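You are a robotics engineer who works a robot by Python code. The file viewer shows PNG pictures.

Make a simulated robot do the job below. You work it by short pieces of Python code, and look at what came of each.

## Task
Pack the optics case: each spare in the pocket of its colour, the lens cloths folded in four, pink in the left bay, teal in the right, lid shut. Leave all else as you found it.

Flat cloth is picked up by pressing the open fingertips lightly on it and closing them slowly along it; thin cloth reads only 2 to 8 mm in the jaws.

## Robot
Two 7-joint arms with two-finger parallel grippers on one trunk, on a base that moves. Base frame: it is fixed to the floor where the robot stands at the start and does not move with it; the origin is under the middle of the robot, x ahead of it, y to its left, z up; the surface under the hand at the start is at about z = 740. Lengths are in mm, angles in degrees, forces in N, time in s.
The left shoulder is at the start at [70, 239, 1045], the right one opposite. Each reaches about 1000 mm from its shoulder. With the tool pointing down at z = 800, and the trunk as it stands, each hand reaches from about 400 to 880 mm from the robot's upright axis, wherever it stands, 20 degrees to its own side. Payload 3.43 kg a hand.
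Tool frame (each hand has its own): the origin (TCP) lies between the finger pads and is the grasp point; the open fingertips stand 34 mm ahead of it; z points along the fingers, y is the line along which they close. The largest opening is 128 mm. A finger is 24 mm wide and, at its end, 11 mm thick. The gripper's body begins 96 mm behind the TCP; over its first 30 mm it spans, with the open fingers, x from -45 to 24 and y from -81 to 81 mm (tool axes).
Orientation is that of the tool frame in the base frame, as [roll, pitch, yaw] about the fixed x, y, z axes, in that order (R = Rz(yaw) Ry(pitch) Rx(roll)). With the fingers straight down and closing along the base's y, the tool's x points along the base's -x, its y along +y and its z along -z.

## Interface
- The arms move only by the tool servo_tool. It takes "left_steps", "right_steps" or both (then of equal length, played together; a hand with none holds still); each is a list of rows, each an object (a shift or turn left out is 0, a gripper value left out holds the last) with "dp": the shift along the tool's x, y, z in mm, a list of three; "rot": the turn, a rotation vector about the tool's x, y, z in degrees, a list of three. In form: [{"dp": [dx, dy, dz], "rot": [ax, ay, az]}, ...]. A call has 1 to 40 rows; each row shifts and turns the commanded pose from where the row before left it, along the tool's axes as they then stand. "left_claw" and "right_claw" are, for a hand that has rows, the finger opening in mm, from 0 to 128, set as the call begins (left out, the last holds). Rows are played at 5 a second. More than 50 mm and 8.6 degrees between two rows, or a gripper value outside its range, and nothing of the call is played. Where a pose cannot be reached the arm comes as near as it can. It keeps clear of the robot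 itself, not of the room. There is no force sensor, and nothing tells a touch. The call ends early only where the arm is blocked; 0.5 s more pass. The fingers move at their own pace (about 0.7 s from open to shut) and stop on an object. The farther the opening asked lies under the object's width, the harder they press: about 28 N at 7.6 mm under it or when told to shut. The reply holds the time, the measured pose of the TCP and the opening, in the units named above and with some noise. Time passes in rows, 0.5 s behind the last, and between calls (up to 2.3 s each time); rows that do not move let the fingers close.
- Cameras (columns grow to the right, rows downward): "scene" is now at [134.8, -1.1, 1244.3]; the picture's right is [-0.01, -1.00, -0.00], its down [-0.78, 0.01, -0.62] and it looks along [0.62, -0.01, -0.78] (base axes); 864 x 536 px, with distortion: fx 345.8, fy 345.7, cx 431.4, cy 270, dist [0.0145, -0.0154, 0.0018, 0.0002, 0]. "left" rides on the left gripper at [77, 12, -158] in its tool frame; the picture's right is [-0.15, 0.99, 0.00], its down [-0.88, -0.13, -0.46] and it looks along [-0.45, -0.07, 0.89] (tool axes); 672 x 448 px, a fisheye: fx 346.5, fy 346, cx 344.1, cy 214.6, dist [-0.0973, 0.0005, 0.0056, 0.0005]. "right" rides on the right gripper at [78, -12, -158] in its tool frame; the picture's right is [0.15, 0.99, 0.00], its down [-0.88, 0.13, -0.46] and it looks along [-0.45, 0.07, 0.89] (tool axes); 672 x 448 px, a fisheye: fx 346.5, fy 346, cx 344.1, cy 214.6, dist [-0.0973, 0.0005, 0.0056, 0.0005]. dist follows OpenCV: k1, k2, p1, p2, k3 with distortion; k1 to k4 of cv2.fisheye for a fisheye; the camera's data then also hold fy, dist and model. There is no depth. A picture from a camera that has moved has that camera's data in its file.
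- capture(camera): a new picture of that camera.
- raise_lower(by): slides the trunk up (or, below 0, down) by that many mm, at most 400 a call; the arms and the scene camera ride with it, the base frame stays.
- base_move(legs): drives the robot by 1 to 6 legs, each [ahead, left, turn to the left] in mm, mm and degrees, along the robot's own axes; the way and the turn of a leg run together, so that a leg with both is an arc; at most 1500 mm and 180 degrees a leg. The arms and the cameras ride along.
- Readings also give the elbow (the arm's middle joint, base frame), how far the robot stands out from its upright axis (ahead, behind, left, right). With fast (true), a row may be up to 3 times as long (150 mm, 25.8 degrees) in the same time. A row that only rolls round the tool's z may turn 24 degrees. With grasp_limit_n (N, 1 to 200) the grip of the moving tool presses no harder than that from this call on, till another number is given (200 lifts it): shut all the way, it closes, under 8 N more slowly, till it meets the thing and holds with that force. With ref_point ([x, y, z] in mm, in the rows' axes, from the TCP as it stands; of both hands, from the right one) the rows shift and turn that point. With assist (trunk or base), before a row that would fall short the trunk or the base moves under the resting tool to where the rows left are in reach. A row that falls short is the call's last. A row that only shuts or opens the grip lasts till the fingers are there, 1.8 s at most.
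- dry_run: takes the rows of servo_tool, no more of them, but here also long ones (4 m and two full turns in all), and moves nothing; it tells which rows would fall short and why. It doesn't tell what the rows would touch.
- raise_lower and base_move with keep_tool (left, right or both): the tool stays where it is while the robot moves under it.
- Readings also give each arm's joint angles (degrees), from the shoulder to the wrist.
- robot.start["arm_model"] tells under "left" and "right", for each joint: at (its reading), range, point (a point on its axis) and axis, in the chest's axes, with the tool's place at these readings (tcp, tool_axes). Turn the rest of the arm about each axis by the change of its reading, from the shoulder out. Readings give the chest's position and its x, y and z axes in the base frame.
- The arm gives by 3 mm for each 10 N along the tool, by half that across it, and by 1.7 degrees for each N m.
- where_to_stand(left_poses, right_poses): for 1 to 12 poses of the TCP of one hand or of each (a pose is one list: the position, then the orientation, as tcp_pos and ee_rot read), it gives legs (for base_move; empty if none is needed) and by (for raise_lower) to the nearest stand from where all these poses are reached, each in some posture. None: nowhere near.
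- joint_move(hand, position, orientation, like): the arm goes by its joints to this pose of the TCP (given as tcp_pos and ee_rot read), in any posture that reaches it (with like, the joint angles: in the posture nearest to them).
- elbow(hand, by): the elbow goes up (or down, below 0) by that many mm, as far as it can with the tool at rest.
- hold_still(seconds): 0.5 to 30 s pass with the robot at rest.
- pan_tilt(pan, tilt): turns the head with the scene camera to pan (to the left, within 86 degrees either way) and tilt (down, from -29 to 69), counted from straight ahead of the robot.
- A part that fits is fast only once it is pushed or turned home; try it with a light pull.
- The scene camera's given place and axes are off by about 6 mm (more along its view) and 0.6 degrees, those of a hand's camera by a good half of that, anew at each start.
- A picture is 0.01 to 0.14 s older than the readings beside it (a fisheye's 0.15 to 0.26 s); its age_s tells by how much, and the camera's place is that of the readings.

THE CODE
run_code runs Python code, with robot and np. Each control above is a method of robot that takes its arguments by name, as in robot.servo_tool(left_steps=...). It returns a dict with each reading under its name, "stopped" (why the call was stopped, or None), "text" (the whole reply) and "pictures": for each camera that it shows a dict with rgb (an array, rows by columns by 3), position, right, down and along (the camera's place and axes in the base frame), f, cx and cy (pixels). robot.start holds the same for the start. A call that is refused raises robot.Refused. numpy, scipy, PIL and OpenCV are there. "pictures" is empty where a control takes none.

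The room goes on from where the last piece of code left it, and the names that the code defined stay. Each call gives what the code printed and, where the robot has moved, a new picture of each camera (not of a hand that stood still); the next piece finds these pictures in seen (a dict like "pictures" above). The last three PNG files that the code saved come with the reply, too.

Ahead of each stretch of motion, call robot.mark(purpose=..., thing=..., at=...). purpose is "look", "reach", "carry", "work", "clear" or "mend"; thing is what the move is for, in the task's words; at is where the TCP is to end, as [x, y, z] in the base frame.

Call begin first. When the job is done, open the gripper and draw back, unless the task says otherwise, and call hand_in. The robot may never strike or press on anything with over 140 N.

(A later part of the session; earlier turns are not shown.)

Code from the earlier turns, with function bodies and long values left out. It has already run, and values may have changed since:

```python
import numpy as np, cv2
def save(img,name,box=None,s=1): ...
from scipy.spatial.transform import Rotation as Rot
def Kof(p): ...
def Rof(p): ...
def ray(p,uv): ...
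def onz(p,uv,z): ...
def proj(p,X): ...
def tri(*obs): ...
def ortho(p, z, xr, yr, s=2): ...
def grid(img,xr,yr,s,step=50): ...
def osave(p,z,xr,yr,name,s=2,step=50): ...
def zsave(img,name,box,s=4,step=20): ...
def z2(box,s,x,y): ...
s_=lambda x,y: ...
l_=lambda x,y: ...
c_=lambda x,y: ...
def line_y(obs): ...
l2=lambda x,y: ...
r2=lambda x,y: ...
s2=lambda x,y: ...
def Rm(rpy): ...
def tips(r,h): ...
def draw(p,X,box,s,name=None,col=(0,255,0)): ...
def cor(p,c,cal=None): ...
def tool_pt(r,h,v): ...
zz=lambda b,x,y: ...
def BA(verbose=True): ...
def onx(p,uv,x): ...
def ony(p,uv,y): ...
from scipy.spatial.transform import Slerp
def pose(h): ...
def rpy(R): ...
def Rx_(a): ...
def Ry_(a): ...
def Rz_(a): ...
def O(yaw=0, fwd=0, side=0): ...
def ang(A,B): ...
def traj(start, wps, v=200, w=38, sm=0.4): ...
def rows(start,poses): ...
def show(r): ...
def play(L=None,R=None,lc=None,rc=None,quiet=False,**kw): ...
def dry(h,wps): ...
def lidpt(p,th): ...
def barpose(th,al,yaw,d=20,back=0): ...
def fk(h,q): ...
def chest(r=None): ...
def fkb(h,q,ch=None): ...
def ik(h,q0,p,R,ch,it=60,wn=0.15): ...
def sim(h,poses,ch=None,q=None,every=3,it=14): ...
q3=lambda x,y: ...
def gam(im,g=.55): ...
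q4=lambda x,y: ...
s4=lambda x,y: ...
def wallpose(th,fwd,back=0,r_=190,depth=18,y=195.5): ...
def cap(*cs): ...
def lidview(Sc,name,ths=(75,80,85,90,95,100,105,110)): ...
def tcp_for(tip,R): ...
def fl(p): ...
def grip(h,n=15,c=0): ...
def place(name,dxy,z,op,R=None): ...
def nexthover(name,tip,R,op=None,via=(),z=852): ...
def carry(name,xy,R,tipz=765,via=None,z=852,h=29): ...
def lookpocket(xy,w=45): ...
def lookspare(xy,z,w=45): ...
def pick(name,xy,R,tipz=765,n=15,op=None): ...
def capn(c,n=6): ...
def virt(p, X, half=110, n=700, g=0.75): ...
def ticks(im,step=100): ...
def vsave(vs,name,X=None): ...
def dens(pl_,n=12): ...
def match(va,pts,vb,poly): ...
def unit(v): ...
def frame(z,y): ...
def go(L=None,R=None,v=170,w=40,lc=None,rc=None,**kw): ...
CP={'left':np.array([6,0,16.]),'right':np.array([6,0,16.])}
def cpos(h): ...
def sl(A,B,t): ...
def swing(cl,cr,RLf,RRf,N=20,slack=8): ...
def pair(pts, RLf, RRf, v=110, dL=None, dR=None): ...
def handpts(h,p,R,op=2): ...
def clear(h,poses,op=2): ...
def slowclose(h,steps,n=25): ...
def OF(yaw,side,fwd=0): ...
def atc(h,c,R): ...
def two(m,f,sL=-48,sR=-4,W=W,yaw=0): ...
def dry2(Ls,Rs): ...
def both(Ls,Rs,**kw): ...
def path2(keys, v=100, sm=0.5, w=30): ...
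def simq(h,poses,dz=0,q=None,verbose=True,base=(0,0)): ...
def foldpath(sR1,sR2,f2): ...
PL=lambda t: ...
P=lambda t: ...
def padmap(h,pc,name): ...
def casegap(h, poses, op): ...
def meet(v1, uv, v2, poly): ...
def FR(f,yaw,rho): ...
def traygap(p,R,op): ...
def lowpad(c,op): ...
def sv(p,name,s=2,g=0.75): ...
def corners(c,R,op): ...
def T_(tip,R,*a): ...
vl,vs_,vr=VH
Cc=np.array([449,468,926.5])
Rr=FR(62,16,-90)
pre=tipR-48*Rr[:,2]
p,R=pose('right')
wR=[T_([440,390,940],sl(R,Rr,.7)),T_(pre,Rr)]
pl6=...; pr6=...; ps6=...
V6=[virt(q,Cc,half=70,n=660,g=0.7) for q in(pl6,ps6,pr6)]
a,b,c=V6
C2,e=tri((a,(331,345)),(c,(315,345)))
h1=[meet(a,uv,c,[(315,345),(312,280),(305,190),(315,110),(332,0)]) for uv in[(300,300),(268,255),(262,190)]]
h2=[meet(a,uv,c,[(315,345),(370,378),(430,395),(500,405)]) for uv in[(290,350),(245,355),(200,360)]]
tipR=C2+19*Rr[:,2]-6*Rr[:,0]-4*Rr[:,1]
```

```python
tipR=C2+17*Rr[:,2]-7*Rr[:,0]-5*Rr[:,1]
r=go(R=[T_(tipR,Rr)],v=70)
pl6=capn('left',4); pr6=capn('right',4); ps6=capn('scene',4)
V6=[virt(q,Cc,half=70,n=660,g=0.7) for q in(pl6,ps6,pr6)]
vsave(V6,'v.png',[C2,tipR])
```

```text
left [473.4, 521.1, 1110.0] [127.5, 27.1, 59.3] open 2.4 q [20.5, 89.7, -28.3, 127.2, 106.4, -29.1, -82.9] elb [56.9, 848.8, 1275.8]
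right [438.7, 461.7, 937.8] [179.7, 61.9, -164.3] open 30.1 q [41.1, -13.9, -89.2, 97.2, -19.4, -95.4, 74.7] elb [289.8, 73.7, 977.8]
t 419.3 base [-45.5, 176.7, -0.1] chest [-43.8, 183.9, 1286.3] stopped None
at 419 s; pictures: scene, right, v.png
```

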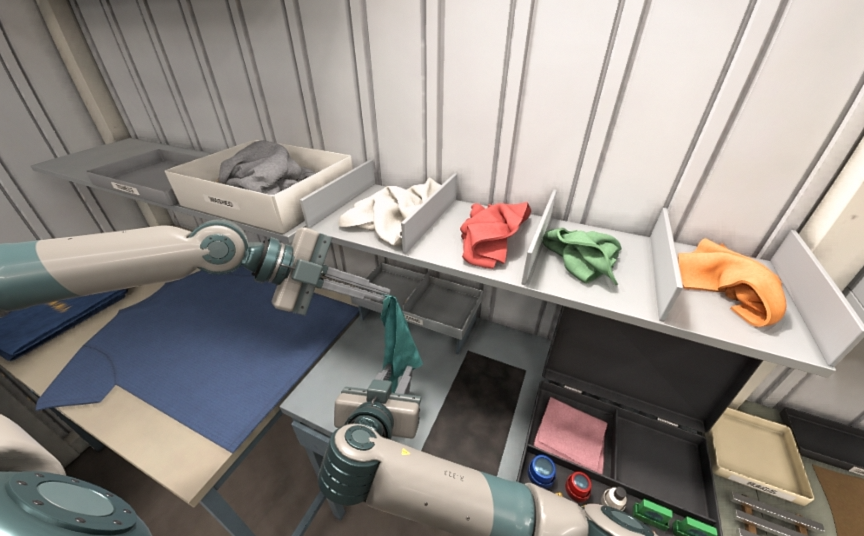

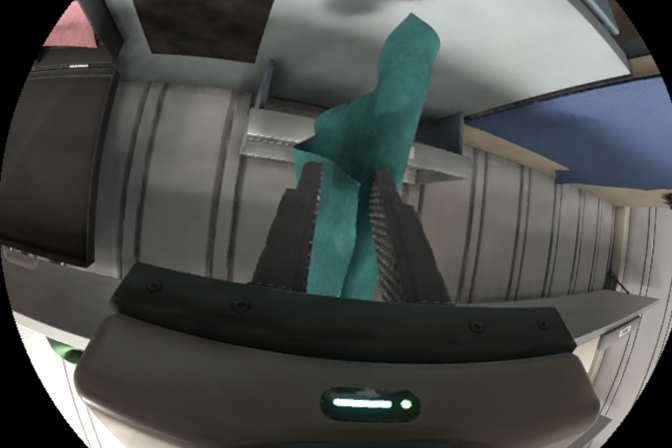

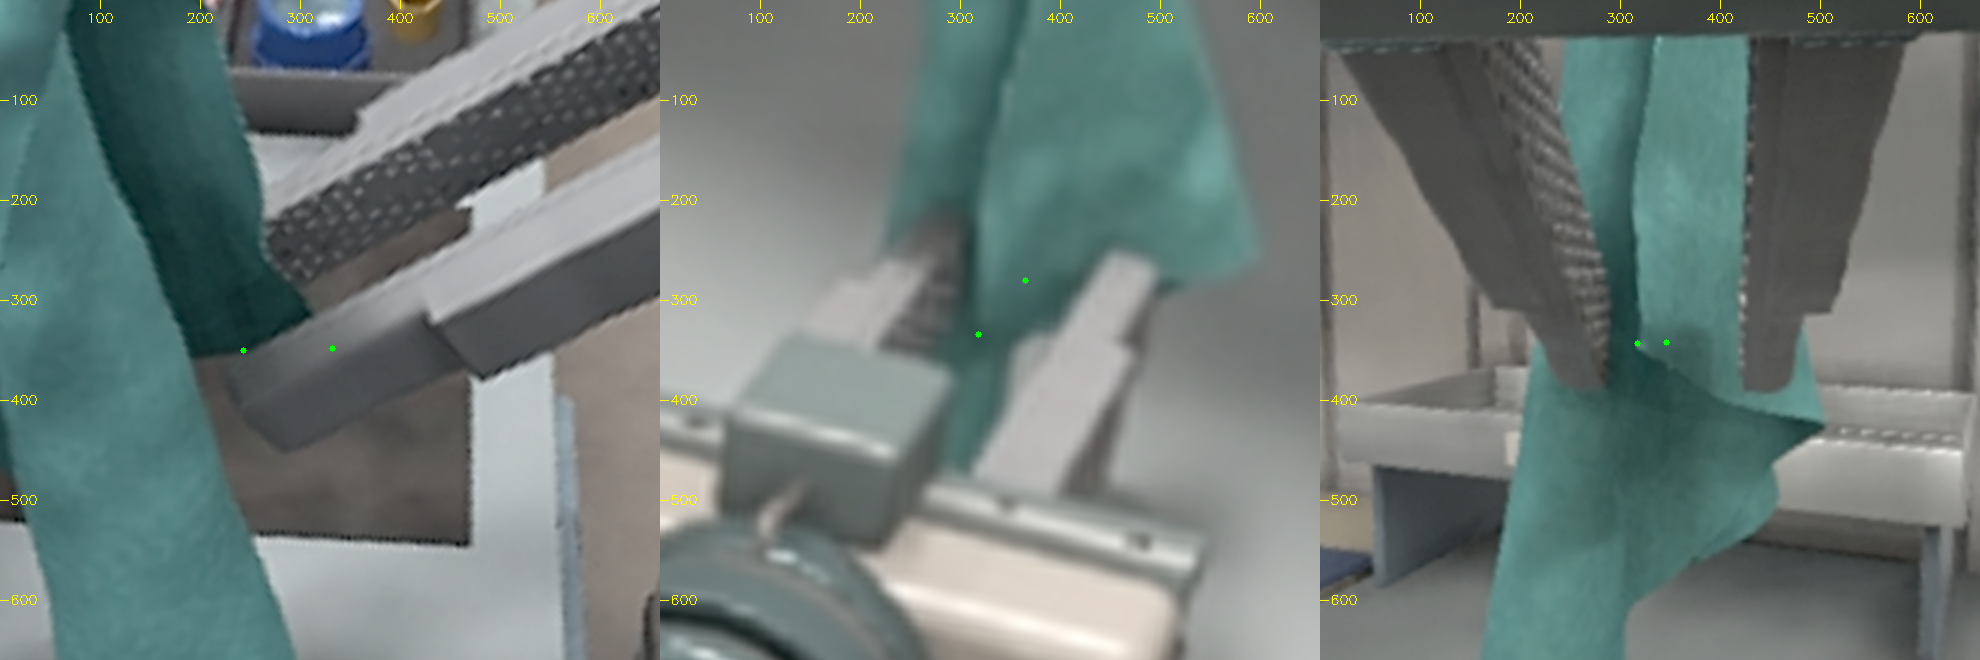

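```python
r=slowclose('right',[12,0],25); print(r['right_opening'])
CP['right']=np.array([7,0,17.]); CP['left']=np.array([0,0,34.])
print(cpos('left'),cpos('right'),np.linalg.norm(cpos('left')-cpos('right')))
def seesaw(keys,N,sm=True):
    # keys: list of (cl,cr,RL,RR); even time between keys; distance between the grips interpolated as a length
    K=[(cpos('left'),cpos('right'),pose('left')[1],pose('right')[1])]+[(np.array(a,float),np.array(b,float),c,d) for a,b,c,d in keys]
    from scipy.interpolate import CubicSpline
    u=np.linspace(0,1,len(K));M=CubicSpline(u,[(k[0]+k[1])/2 for k in K],bc_type='natural');D=CubicSpline(u,[unit(k[0]-k[1]) for k in K],bc_type='natural')
    Ln=[np.linalg.norm(k[0]-k[1]) for k in K]
    SA=Slerp(u,Rot.from_matrix(np.array([k[2] for k in K])));SB=Slerp(u,Rot.from_matrix(np.array([k[3] for k in K])));Ls=[];Rs=[]
    for i in range(1,N+1):
        s=i/N;t=min(1,.5*s+.5*(3*s*s-2*s**3));d=unit(D(t))*np.interp(t,u,Ln)/2
        Ls.append(atc('left',M(t)+d,SA(t).as_matrix()));Rs.append(atc('right',M(t)-d,SB(t).as_matrix()))
    return Ls,Rs
RRt=OF(90,32,48); RLt=OF(-90,-48,38)
Ls,Rs=seesaw([((480,545,1020),(462,400,1010),OF(-90,-42,42),sl(pose('right')[1],RRt,.55)),((470,455,940),(470,380,1085),RLt,RRt)],18)
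print(dry2(Ls,Rs)); clear('left',Ls); clear('right',Rs)
_=simq('left',Ls[2::5]); _=simq('right',Rs[2::5])
```

```text
2.0
[ 491.9  499.2 1091.6] [449.6 465.8 922.9] 177.12370991079956
every row is in reach
left lowest {'tip': 926, 'step': 943, 'body': 952, 'cam': 969, 'wrist': 1034} shelf gap 75
right lowest {'tip': 913, 'step': 933, 'body': 960, 'cam': 920, 'wrist': 1003} shelf gap 90
l [ 473.  548. 1098.] q [ 21.  92. -32. 123. 119. -28. -97.] err 0 0 elb [  51.  852. 1289.] wr [ 348.  702. 1227.]
l [ 465.  572. 1048.] q [  23.   92.  -42.  118.  132.  -27. -115.] err 0 0 elb [  49.  852. 1285.] wr [ 346.  729. 1178.]
l [460. 540. 997.] q [  14.   84.  -36.  116.  126.  -28. -112.] err 0 0 elb [  64.  847. 1230.] wr [ 353.  708. 1124.]
l [456. 480. 958.] q [ 10.  73. -32. 118. 107. -32. -97.] err 0 0 elb [  76.  828. 1152.] wr [ 359.  656. 1082.]
r [439. 437. 953.] q [ 33. -10. -80. 104. -24. -91.  53.] err 0 0 elb [256.  51. 944.] wr [ 243.  367. 1064.]
r [ 448.  401. 1013.] q [ 38.  -5. -75. 117. -12. -91.  22.] err 0 0 elb [290.   9. 959.] wr [ 265.  302. 1125.]
r [ 453.  376. 1063.] q [ 54.   1. -76. 124.   8. -93.   8.] err 0 0 elb [ 372.  -36. 1040.] wr [ 289.  258. 1186.]
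r [ 457.  377. 1097.] q [ 71.   4. -83. 124.  23. -88.   6.] err 0 0 elb [ 428.  -54. 1150.] wr [ 308.  252. 1231.]
at 420 s; pictures: scene, right
```

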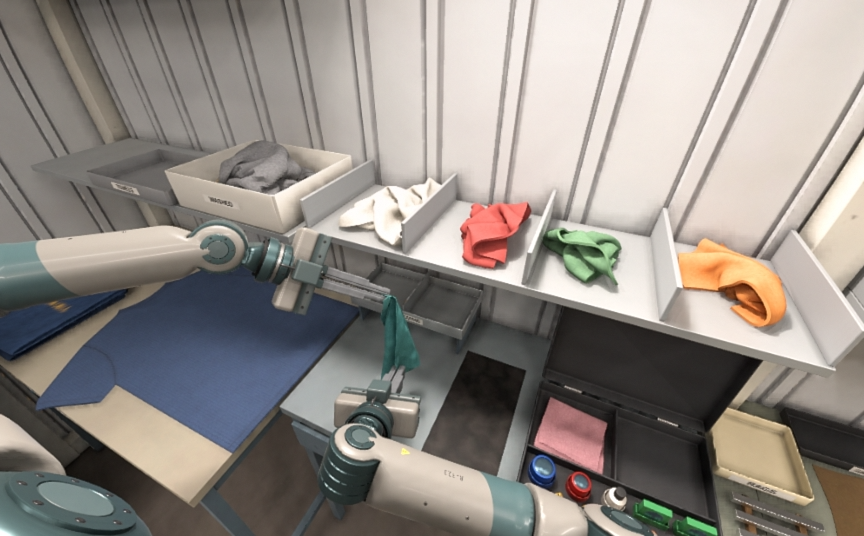

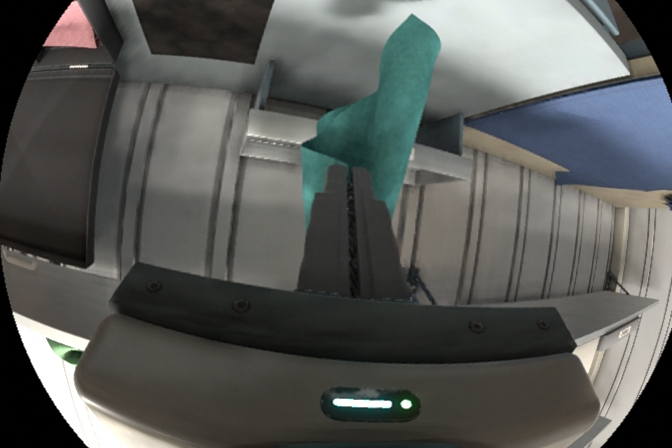

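```python
robot.mark(purpose="work",thing="teal lens cloth",at=fl(Rs[-1][0]))
r=both(Ls,Rs,quiet=True); print(r['left_opening'],r['right_opening'])
p,R=pose('left')
wL=[(p-R[:,2]*4,R,12),(p+[-15,45,5],R,90),(p+[-35,70,-35],R,90)]
r=go(L=wL,lc=30)
for _ in range(3): pl6=capn('left',6); pr6=capn('right',6); ps6=capn('scene',6)
print(pl6['var'],pr6['var'],ps6['var'])
XH=[475,410,910]
V6=[virt(q,XH,half=180,n=660,g=0.7) for q in(pl6,ps6,pr6)]
vsave(V6,'v.png')
```

```text
2.4 2.0
left [421.3, 550.7, 924.6] [130.3, 35.8, 55.4] open 30.2 q [0.7, 83.3, -34.6, 112.3, 143.4, -27.1, -137.0] elb [49.7, 842.0, 1218.3]
right [456.8, 376.9, 1097.8] [-127.0, 20.8, -65.3] open 2.0 q [80.4, 4.0, -91.3, 124.9, 25.7, -84.6, 17.1] elb [446.6, -54.3, 1213.5]
t 427.1 base [-45.5, 176.7, -0.1] chest [-44.3, 184.2, 1287.0] stopped None
2.080394788123583 1.1962359162414966 0.8948076457987839
at 431 s; pictures: scene, right, left, v.png
```

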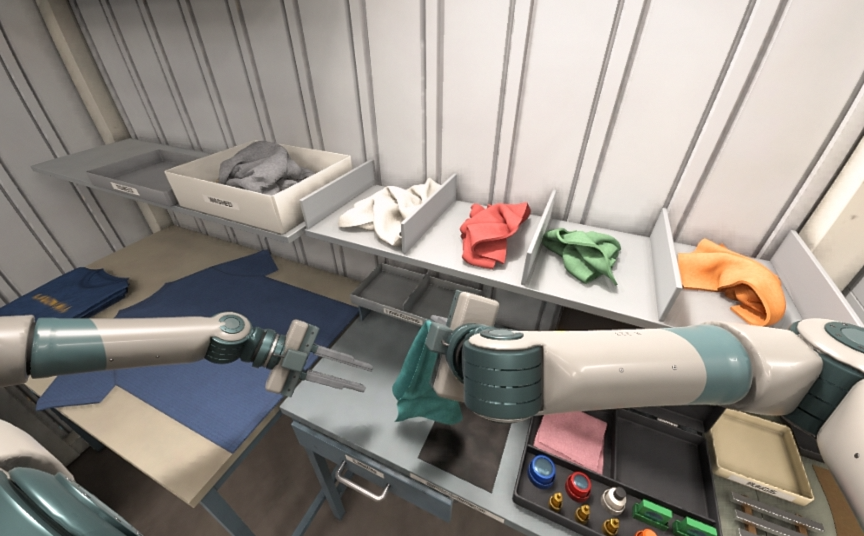

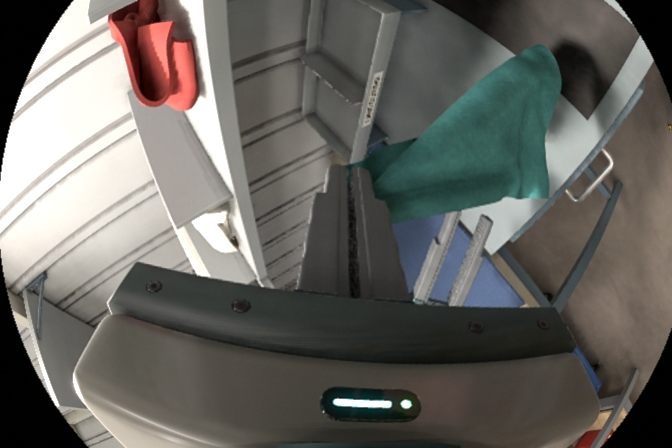

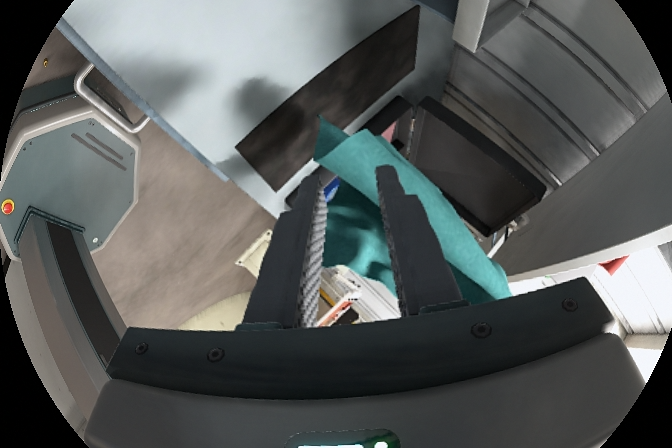

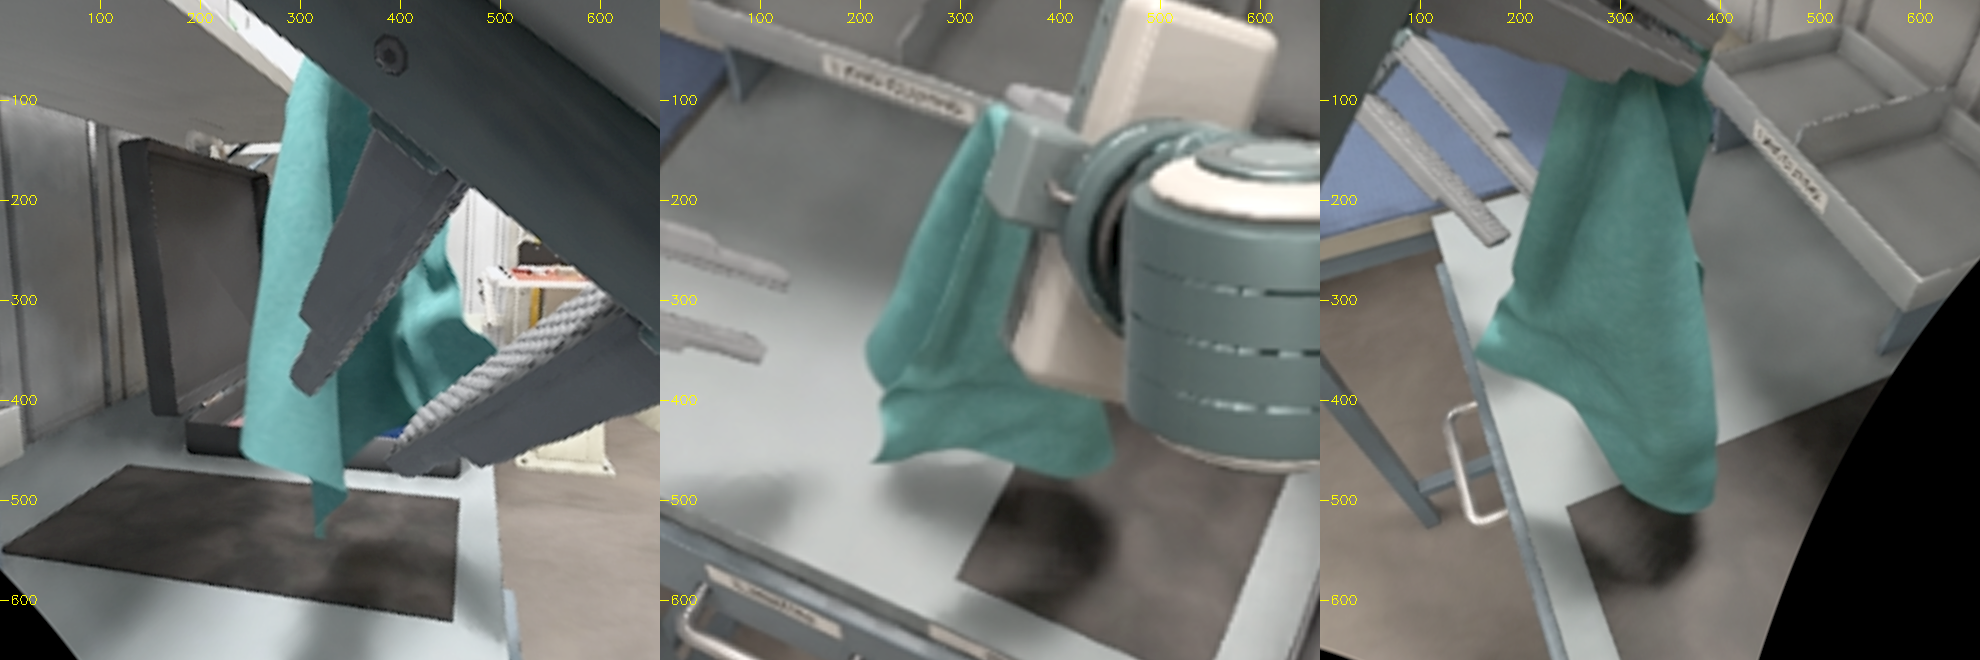

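```python
Bc,e=tri((V6[1],(212,463)),(V6[2],(157,355))); print(Bc,e,np.linalg.norm(Bc-cpos('right')),proj(V6[0],Bc))
pl6=capn('left',8); pr6=capn('right',8); ps6=capn('scene',12)
V7=[virt(q,[440,400,890],half=110,n=660,g=0.65) for q in(pl6,ps6,pr6)]
vsave(V7,'v.png',[Bc])
```

```text
[382.1 435.6 899.9] [3.7, 3.7] 213.13796719844507 [509.9 367.9]
at 431 s; pictures: v.png
```

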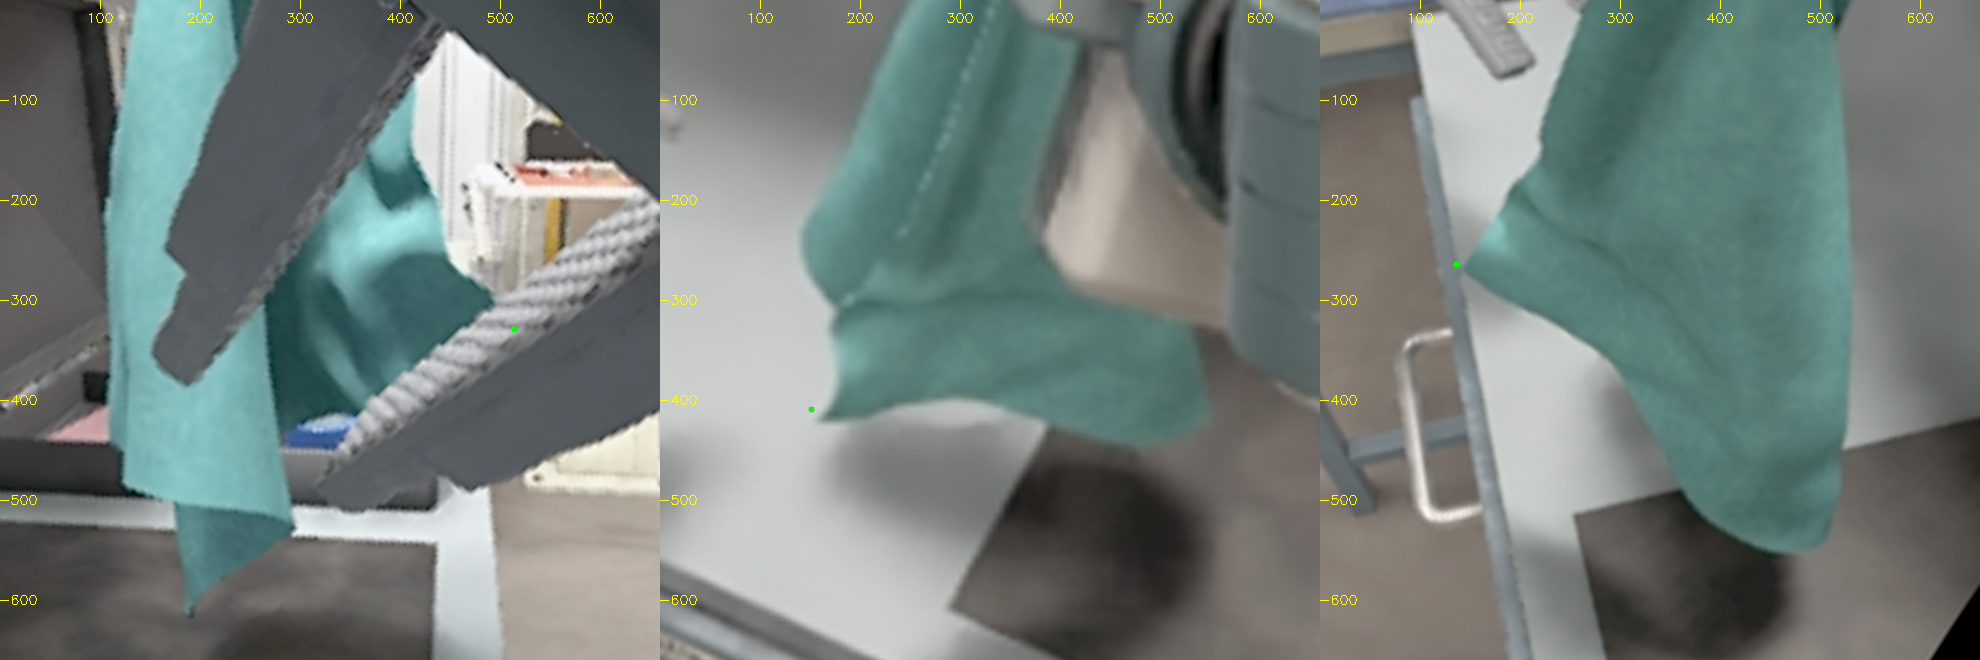

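```python
a,b,c=V7
print(tri((b,(158,420)),(c,(145,268))))
top=[(158,420),(180,380),(172,320),(185,300),(215,265),(245,230),(300,80)]
side=[(158,420),(230,408),(300,398),(385,425),(480,445)]
H1=[meet(c,uv,b,top) for uv in[(162,243),(180,215),(190,187),(220,155),(225,110),(250,40)]]
H2=[meet(c,uv,b,side) for uv in[(170,288),(200,305),(245,328),(290,355),(350,460)]]
for x in H1+H2: print(x)
print('via left cam',[meet(a,uv,c,[(145,268),(180,215),(190,185),(220,155),(225,110),(265,0)]) for uv in[(492,295),(470,280),(447,255),(435,205),(412,150)]])
print([meet(a,uv,c,[(145,268),(200,305),(290,355),(350,460),(400,530),(480,555)]) for uv in[(340,415),(285,430)]])
print([q['position'] for q in V7])
```

```text
(array([383.5, 434.9, 895.3]), [1.9, 1.9])
(array([392.1, 430. , 915.4]), np.float64(0.4))
(array([399.6, 435.2, 921. ]), np.float64(0.2))
(array([404.2, 432.6, 936.1]), np.float64(0.3))
(array([413.5, 420.7, 960.4]), np.float64(0.5))
(array([415.5, 412.4, 985.3]), np.float64(1.6))
(array([ 422.8,  408.3, 1009.9]), np.float64(1.1))
(array([391.2, 439.9, 877.1]), np.float64(2.0))
(array([400.5, 439.5, 863.3]), np.float64(0.3))
(array([415.8, 438. , 843.7]), np.float64(0.2))
(array([431.2, 429.1, 831.2]), np.float64(0.3))
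(array([440.4, 373.2, 844. ]), np.float64(0.1))
via left cam [(array([388.7, 431.3, 909.1]), np.float64(0.6)), (array([395.2, 435.3, 914.1]), np.float64(0.2)), (array([402. , 439.5, 921.8]), np.float64(0.3)), (array([405.8, 435.3, 935.4]), np.float64(0.1)), (array([412.8, 428.4, 950.4]), np.float64(0.4))]
[(array([440. , 368.9, 850.3]), np.float64(0.1)), (array([466.2, 338. , 832.8]), np.float64(0.8))]
[array([402.2, 712. , 962.6]), array([  92.7,  230.6, 1505. ]), array([ 394.5,  226.5, 1169.5])]
at 431 s; pictures: none, as the robot has not moved
```

```python
Bc=np.array([384,433,898.])
Rl=FR(64,-42,-85); tipL=Bc+17*Rl[:,2]-7*Rl[:,0]
p,R=pose('left')
wL=[T_([385,495,915],sl(R,Rl,.6)),T_(tipL-46*Rl[:,2],Rl)]
print(tipL,wL[1][0]+34*Rl[:,2])
ps_=traj(pose('left'),wL+[T_(tipL,Rl)],v=120,w=35)
print(robot.dry_run(left_steps=rows(pose('left'),ps_))['text']); _=simq('left',ps_[2::3]); clear('left',ps_,30)
```

```text
[397.2 420.3 896.8] [366.5 447.9 917. ]
every row is in reach
l [398. 537. 927.] q [ -28.   70.    2.  118.  118.  -32. -105.] err 0 0 elb [ -16.  826. 1142.] wr [ 285.  710. 1042.]
l [365. 514. 930.] q [-35.  52.  15. 127.  95. -38. -72.] err 0 0 elb [ -96.  768. 1058.] wr [ 228.  674. 1036.]
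l [349. 469. 929.] q [-34.  41.  14. 136.  73. -41. -41.] err 0 0 elb [-130.  708. 1003.] wr [ 193.  613. 1032.]
l [375. 441. 912.] q [-27.  35.   8. 134.  65. -45. -37.] err 0 0 elb [-104.  675.  962.] wr [ 217.  583. 1015.]
left lowest {'tip': 884, 'step': 901, 'body': 919, 'cam': 884, 'wrist': 967} shelf gap 139
at 431 s; pictures: scene
```

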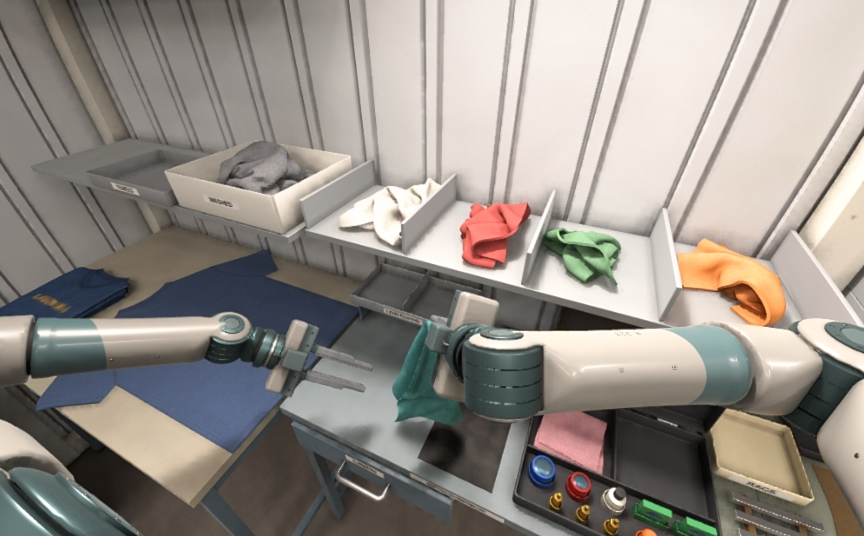

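```python
robot.mark(purpose="reach",thing="teal lens cloth",at=fl(tcp_for(tipL,Rl)))
r=go(L=wL,v=120,w=35,lc=30)
for _ in range(2): pl6=capn('left',6); pr6=capn('right',6); ps6=capn('scene',6)
print(pl6['var'],pr6['var'],ps6['var'])
V6=[virt(q,Bc,half=70,n=660,g=0.7) for q in(pl6,ps6,pr6)]
vsave(V6,'v.png',[Bc,tipL])
```

```text
left [343.5, 468.1, 930.1] [169.7, 63.3, 126.7] open 30.2 q [-39.2, 77.6, -9.8, 137.4, 154.1, 11.5, -110.7] elb [-13.1, 837.9, 1188.2]
right [456.8, 376.9, 1097.9] [-127.0, 20.8, -65.3] open 2.0 q [80.6, 4.0, -91.1, 124.8, 26.1, -84.6, 17.1] elb [446.6, -54.3, 1213.5]
t 433.7 base [-45.5, 176.7, -0.1] chest [-44.0, 182.9, 1284.3] stopped None
2.0562398136337867 6.561584334254535 0.8036819663257785
at 434 s; pictures: scene, left, v.png
```

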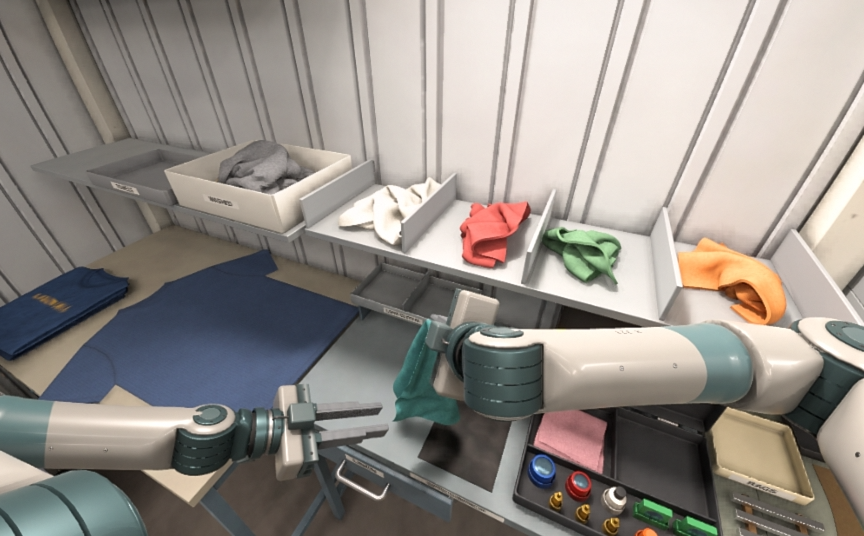

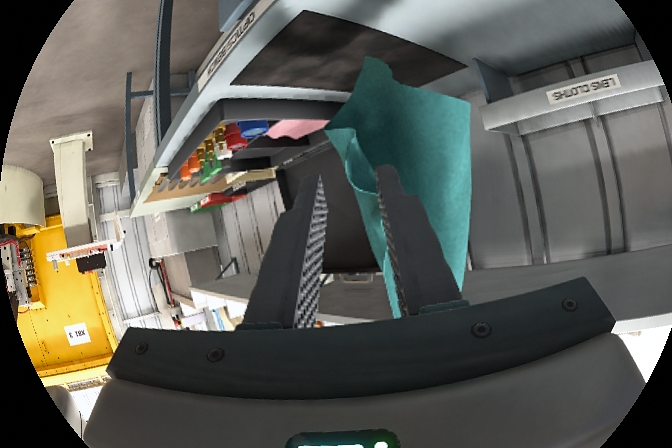

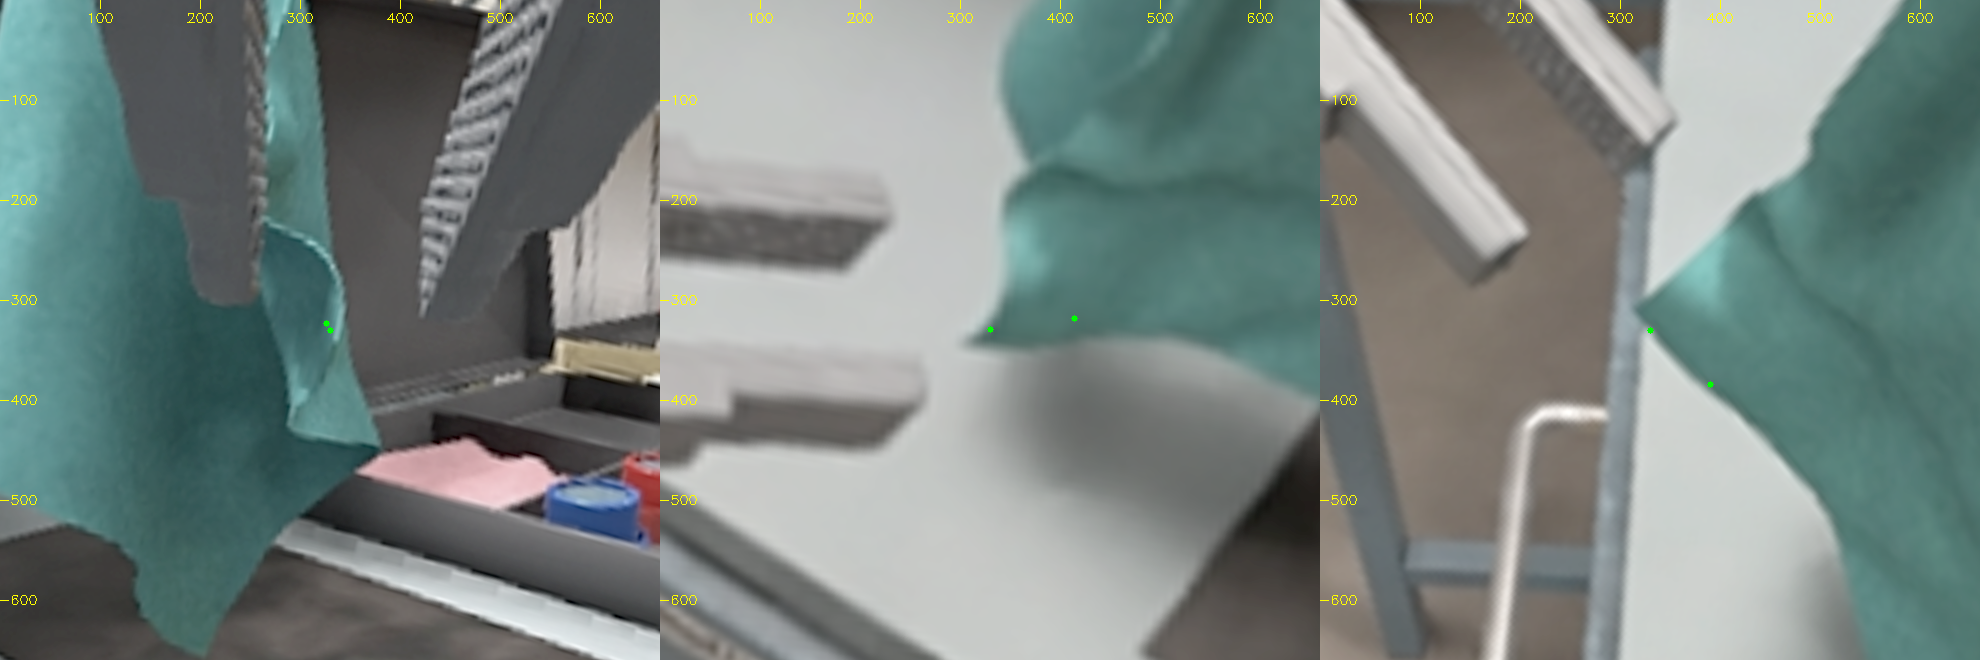

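```python
a,b,c=V6
print(tri((a,(290,408)),(c,(314,310))),tri((a,(290,408)),(b,(303,344))),tri((a,(290,408)),(b,(303,344)),(c,(314,310))))
topc=[(314,310),(380,250),(437,195),(465,185),(490,160),(495,125),(550,50)]
sidec=[(314,310),(390,390),(450,445),(500,500),(520,560),(550,660)]
H1=[meet(a,uv,c,topc) for uv in[(315,372),(338,330),(338,280),(305,238),(268,222)]]
H2=[meet(a,uv,c,sidec) for uv in[(290,420),(294,433),(330,440),(375,447)]]
B2=tri((a,(290,408)),(c,(314,310)))[0]
for x in H1+H2: print(x,((x[0]-B2)@Rl).round(1))
vsave([virt(pl6,B2,half=35,n=800,g=.7),virt(pr6,B2,half=35,n=800,g=.7)],'v.png',[B2]+[x[0] for x in H1+H2])
```

```text
(array([379.6, 449. , 884.3]), [0.1, 0.1]) (array([386.3, 441.8, 881.8]), [0.8, 0.8]) (array([382.4, 444.2, 884.9]), [2.3, 4.4, 4.3])
(array([379.1, 442.6, 890.8]), np.float64(6.0)) [-8.  -4.4  0.7]
(array([379. , 435.8, 898.8]), np.float64(9.2)) [-17.5  -8.7   1.2]
(array([382.6, 432. , 908.7]), np.float64(0.5)) [-28.7  -8.2   1.5]
(array([390.1, 434.3, 917.3]), np.float64(0.8)) [-37.6  -0.6   1.4]
(array([396. , 439.5, 920.7]), np.float64(0.9)) [-40.3   7.5   0.7]
(array([423.3, 407. , 867.8]), np.float64(0.4)) [-11.9  -0.9  61.7]
(array([425.5, 403.4, 863.4]), np.float64(0.8)) [-9.8 -2.3 67.2]
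(array([432.6, 382.3, 856.4]), np.float64(0.4)) [-12.9 -13.   87.7]
(array([424.4, 372.2, 854. ]), np.float64(54.7)) [-12.2 -26.1  89.4]
at 434 s; pictures: v.png
```

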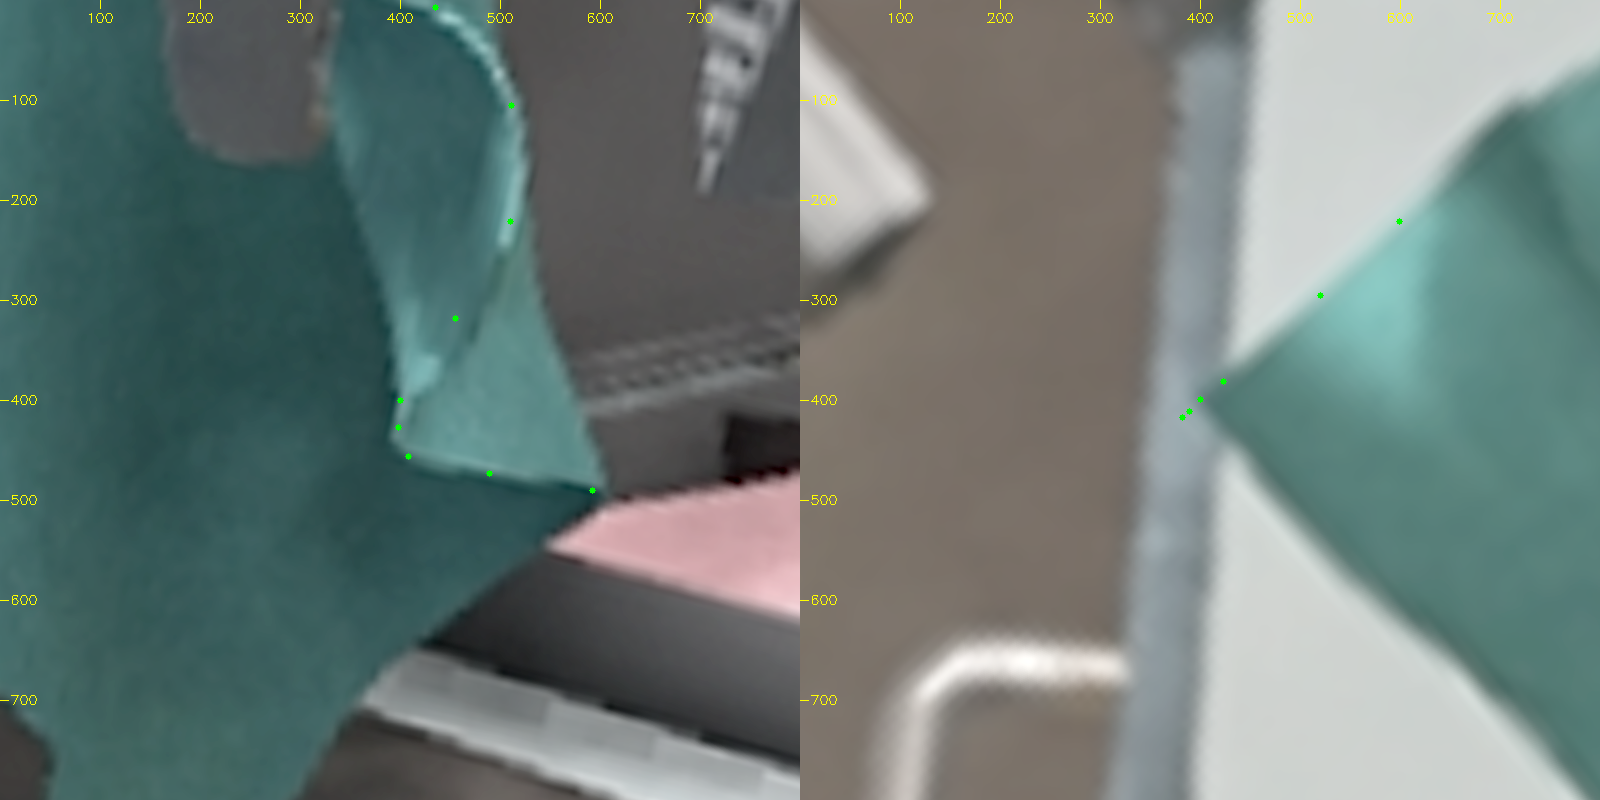

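```python
tipL=B2+17*Rl[:,2]-9*Rl[:,0]-3*Rl[:,1]
r=go(L=[T_(tipL-26*Rl[:,2],Rl),T_(tipL,Rl)],v=60)
pl6=capn('left',4); pr6=capn('right',4); ps6=capn('scene',4)
V6=[virt(q,B2,half=50,n=660,g=0.7) for q in(pl6,ps6,pr6)]
vsave(V6,'v.png',[B2,tipL])
```

```text
left [367.5, 452.8, 899.3] [170.0, 63.8, 126.8] open 30.2 q [-14.3, 75.3, -35.3, 132.4, 149.6, 12.7, -106.8] elb [22.2, 833.0, 1157.5]
right [456.8, 377.0, 1097.8] [-127.0, 20.8, -65.3] open 2.0 q [80.5, 4.0, -91.3, 124.8, 25.8, -84.6, 17.1] elb [446.6, -54.3, 1213.5]
t 435.4 base [-45.5, 176.7, -0.1] chest [-43.7, 183.7, 1285.5] stopped None
at 435 s; pictures: scene, left, v.png
```

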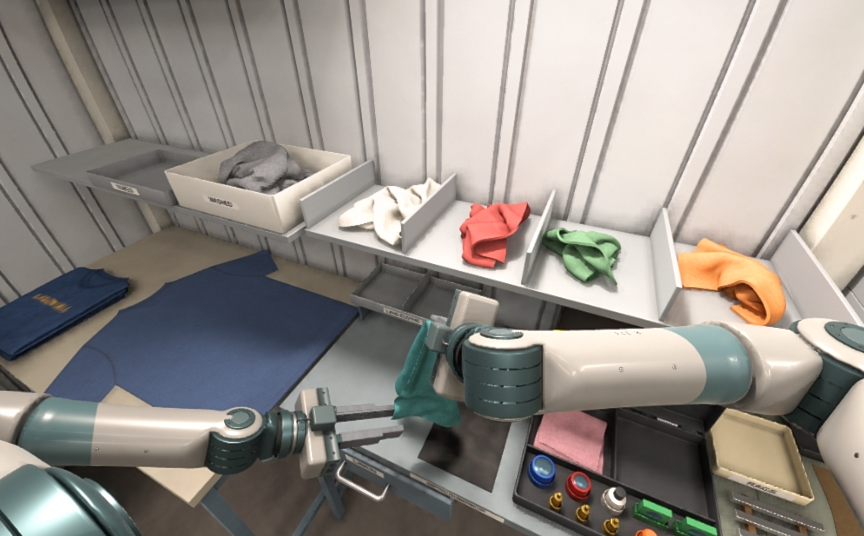

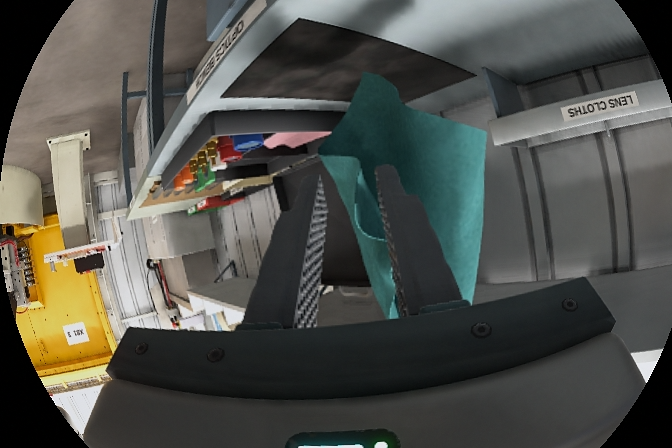

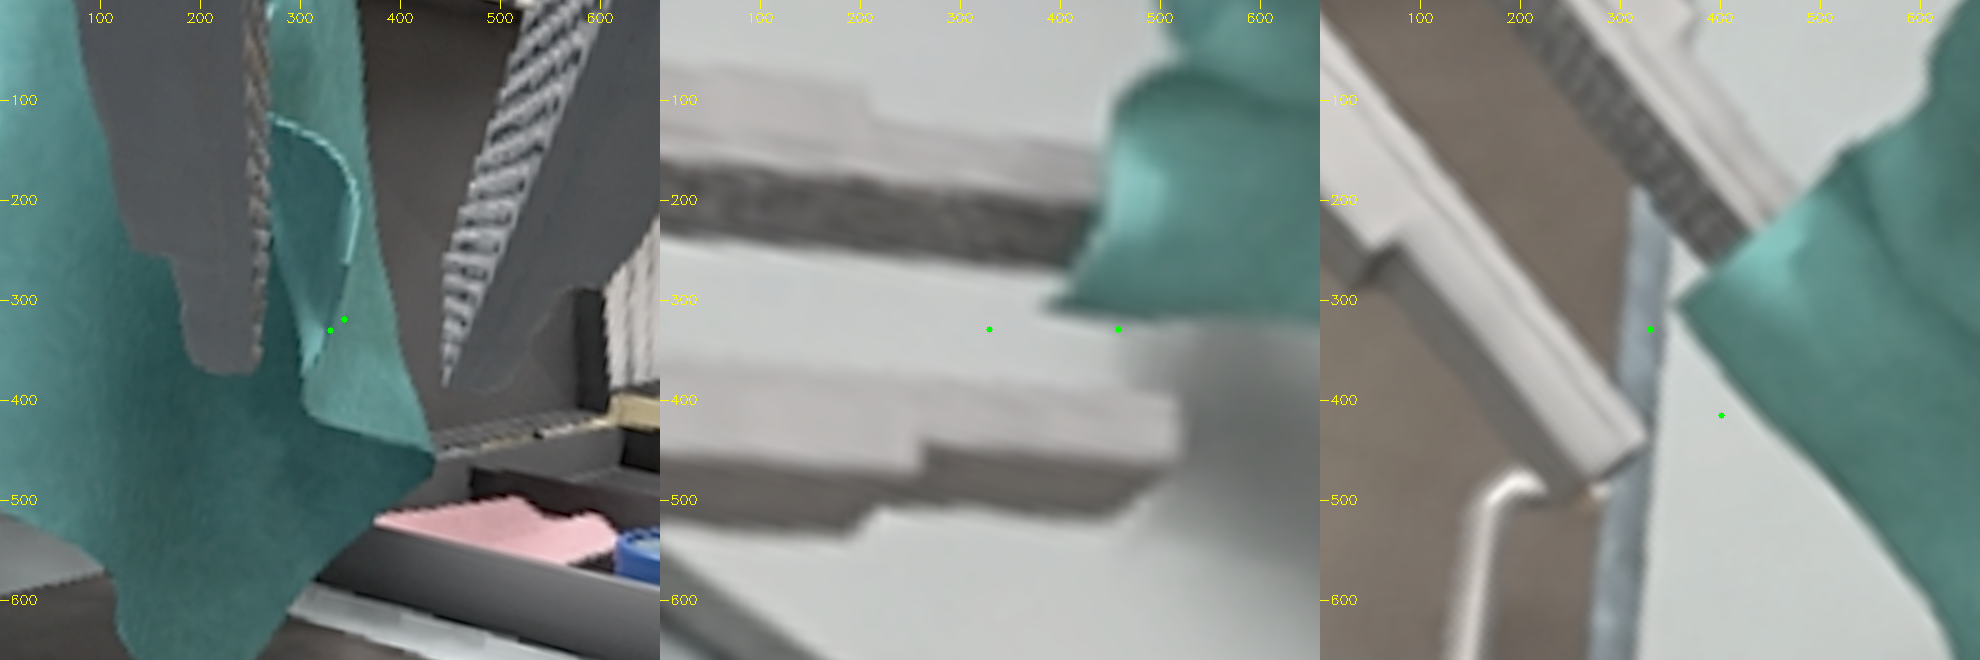

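```python
a,b,c=V6
B3,e=tri((a,(305,372)),(c,(355,303))); B4,e4=tri((a,(305,372)),(b,(380,305)))
p,R=pose('left'); print(B3,e,(B3-p)@R,B4,e4,(B4-p)@R)
tp_=np.array([p+R@np.array([x,y,34]) for x in(-12,12) for y in(-15,15)])
vsave(V6,'v.png',np.r_[tp_,[B3]])
```

```text
[381.2 455.9 879.5] [2.5, 2.5] [15.2 10.2 15.9] [389.4 446.7 877.8] [1.6, 1.6] [11.3  9.2 27.7]
at 435 s; pictures: v.png
```

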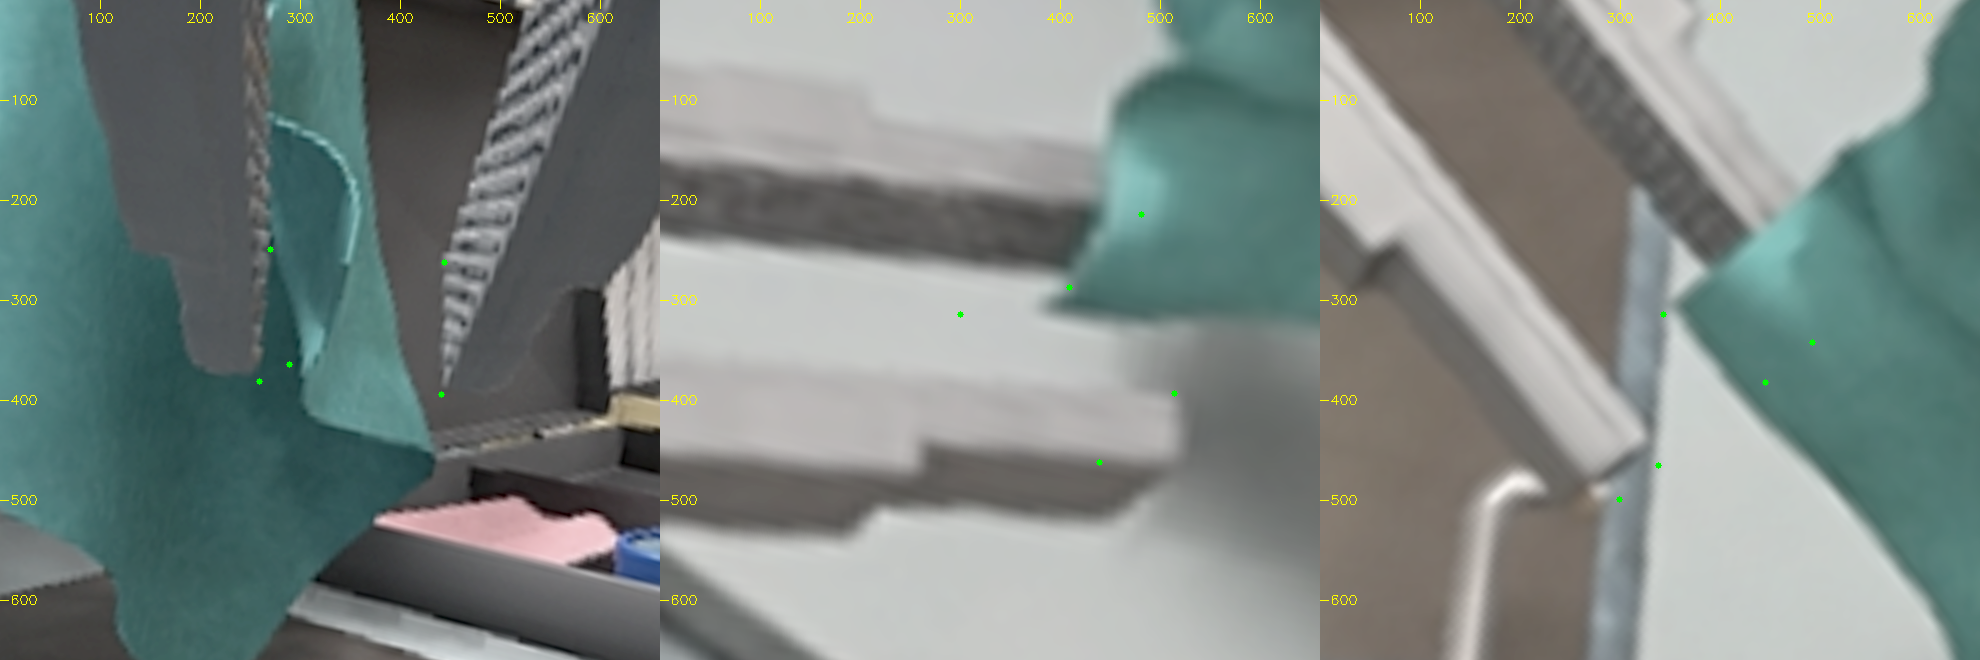

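```python
for obs in [((a,(305,377)),(c,(367,326))),((a,(305,377)),(b,(365,308))),((b,(365,308)),(c,(367,326))),((a,(305,377)),(b,(365,308)),(c,(367,326)))]:
    X,e=tri(*obs); print(X,e,((X-p)@R).round(1))
topc=np.array([(355,303),(440,235),(490,195),(525,155),(600,100)])+[12,23]
for uv in[(335,320),(350,250),(355,200),(330,145),(275,120)]:
    X,e=meet(a,uv,c,topc);print(uv,e,((X-p)@R).round(1))
```

```text
[383.6 453.  878.1] [2.1, 2.1] [14.8  9.7 19.9]
[387.7 448.3 877.3] [1.7, 1.7] [12.8  9.1 25.8]
[384.8 446.5 887.9] [0.8, 0.8] [ 3.4  6.7 20.3]
[385.9 450.2 879.2] [2.9, 2.7, 3.2] [12.2  9.4 22.6]
(335, 320) 29.1 [ 5.8  3.7 20.4]
(350, 250) 10.2 [-6.6  2.  20.9]
(355, 200) 0.6 [-15.8   1.7  21.2]
(330, 145) 1.2 [-25.9   6.3  21.4]
(275, 120) 1.4 [-29.8  15.7  21.4]
at 435 s; pictures: none, as the robot has not moved
```

```python
p,R=pose('left'); q_=p+R@np.array([4,4,5.])
r=play(L=[(p+(q_-p)*.6,R),(q_,R)],quiet=True)
r=slowclose('left',[12,0],25); print(r['left_opening'],r['right_opening'])
CP['left']=np.array([8,0,16.])
print(cpos('left'),cpos('right'),np.linalg.norm(cpos('left')-cpos('right')))
pl6=capn('left',4); pr6=capn('right',4); ps6=capn('scene',4)
V6=[virt(q,B2,half=50,n=660,g=0.7) for q in(pl6,ps6,pr6)]
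vsave(V6,'v.png')
```

```text
1.4 2.0
[383.4 446.6 881.6] [ 470.4  379.9 1085.8] 231.730843245363
at 438 s; pictures: scene, left, v.png
```

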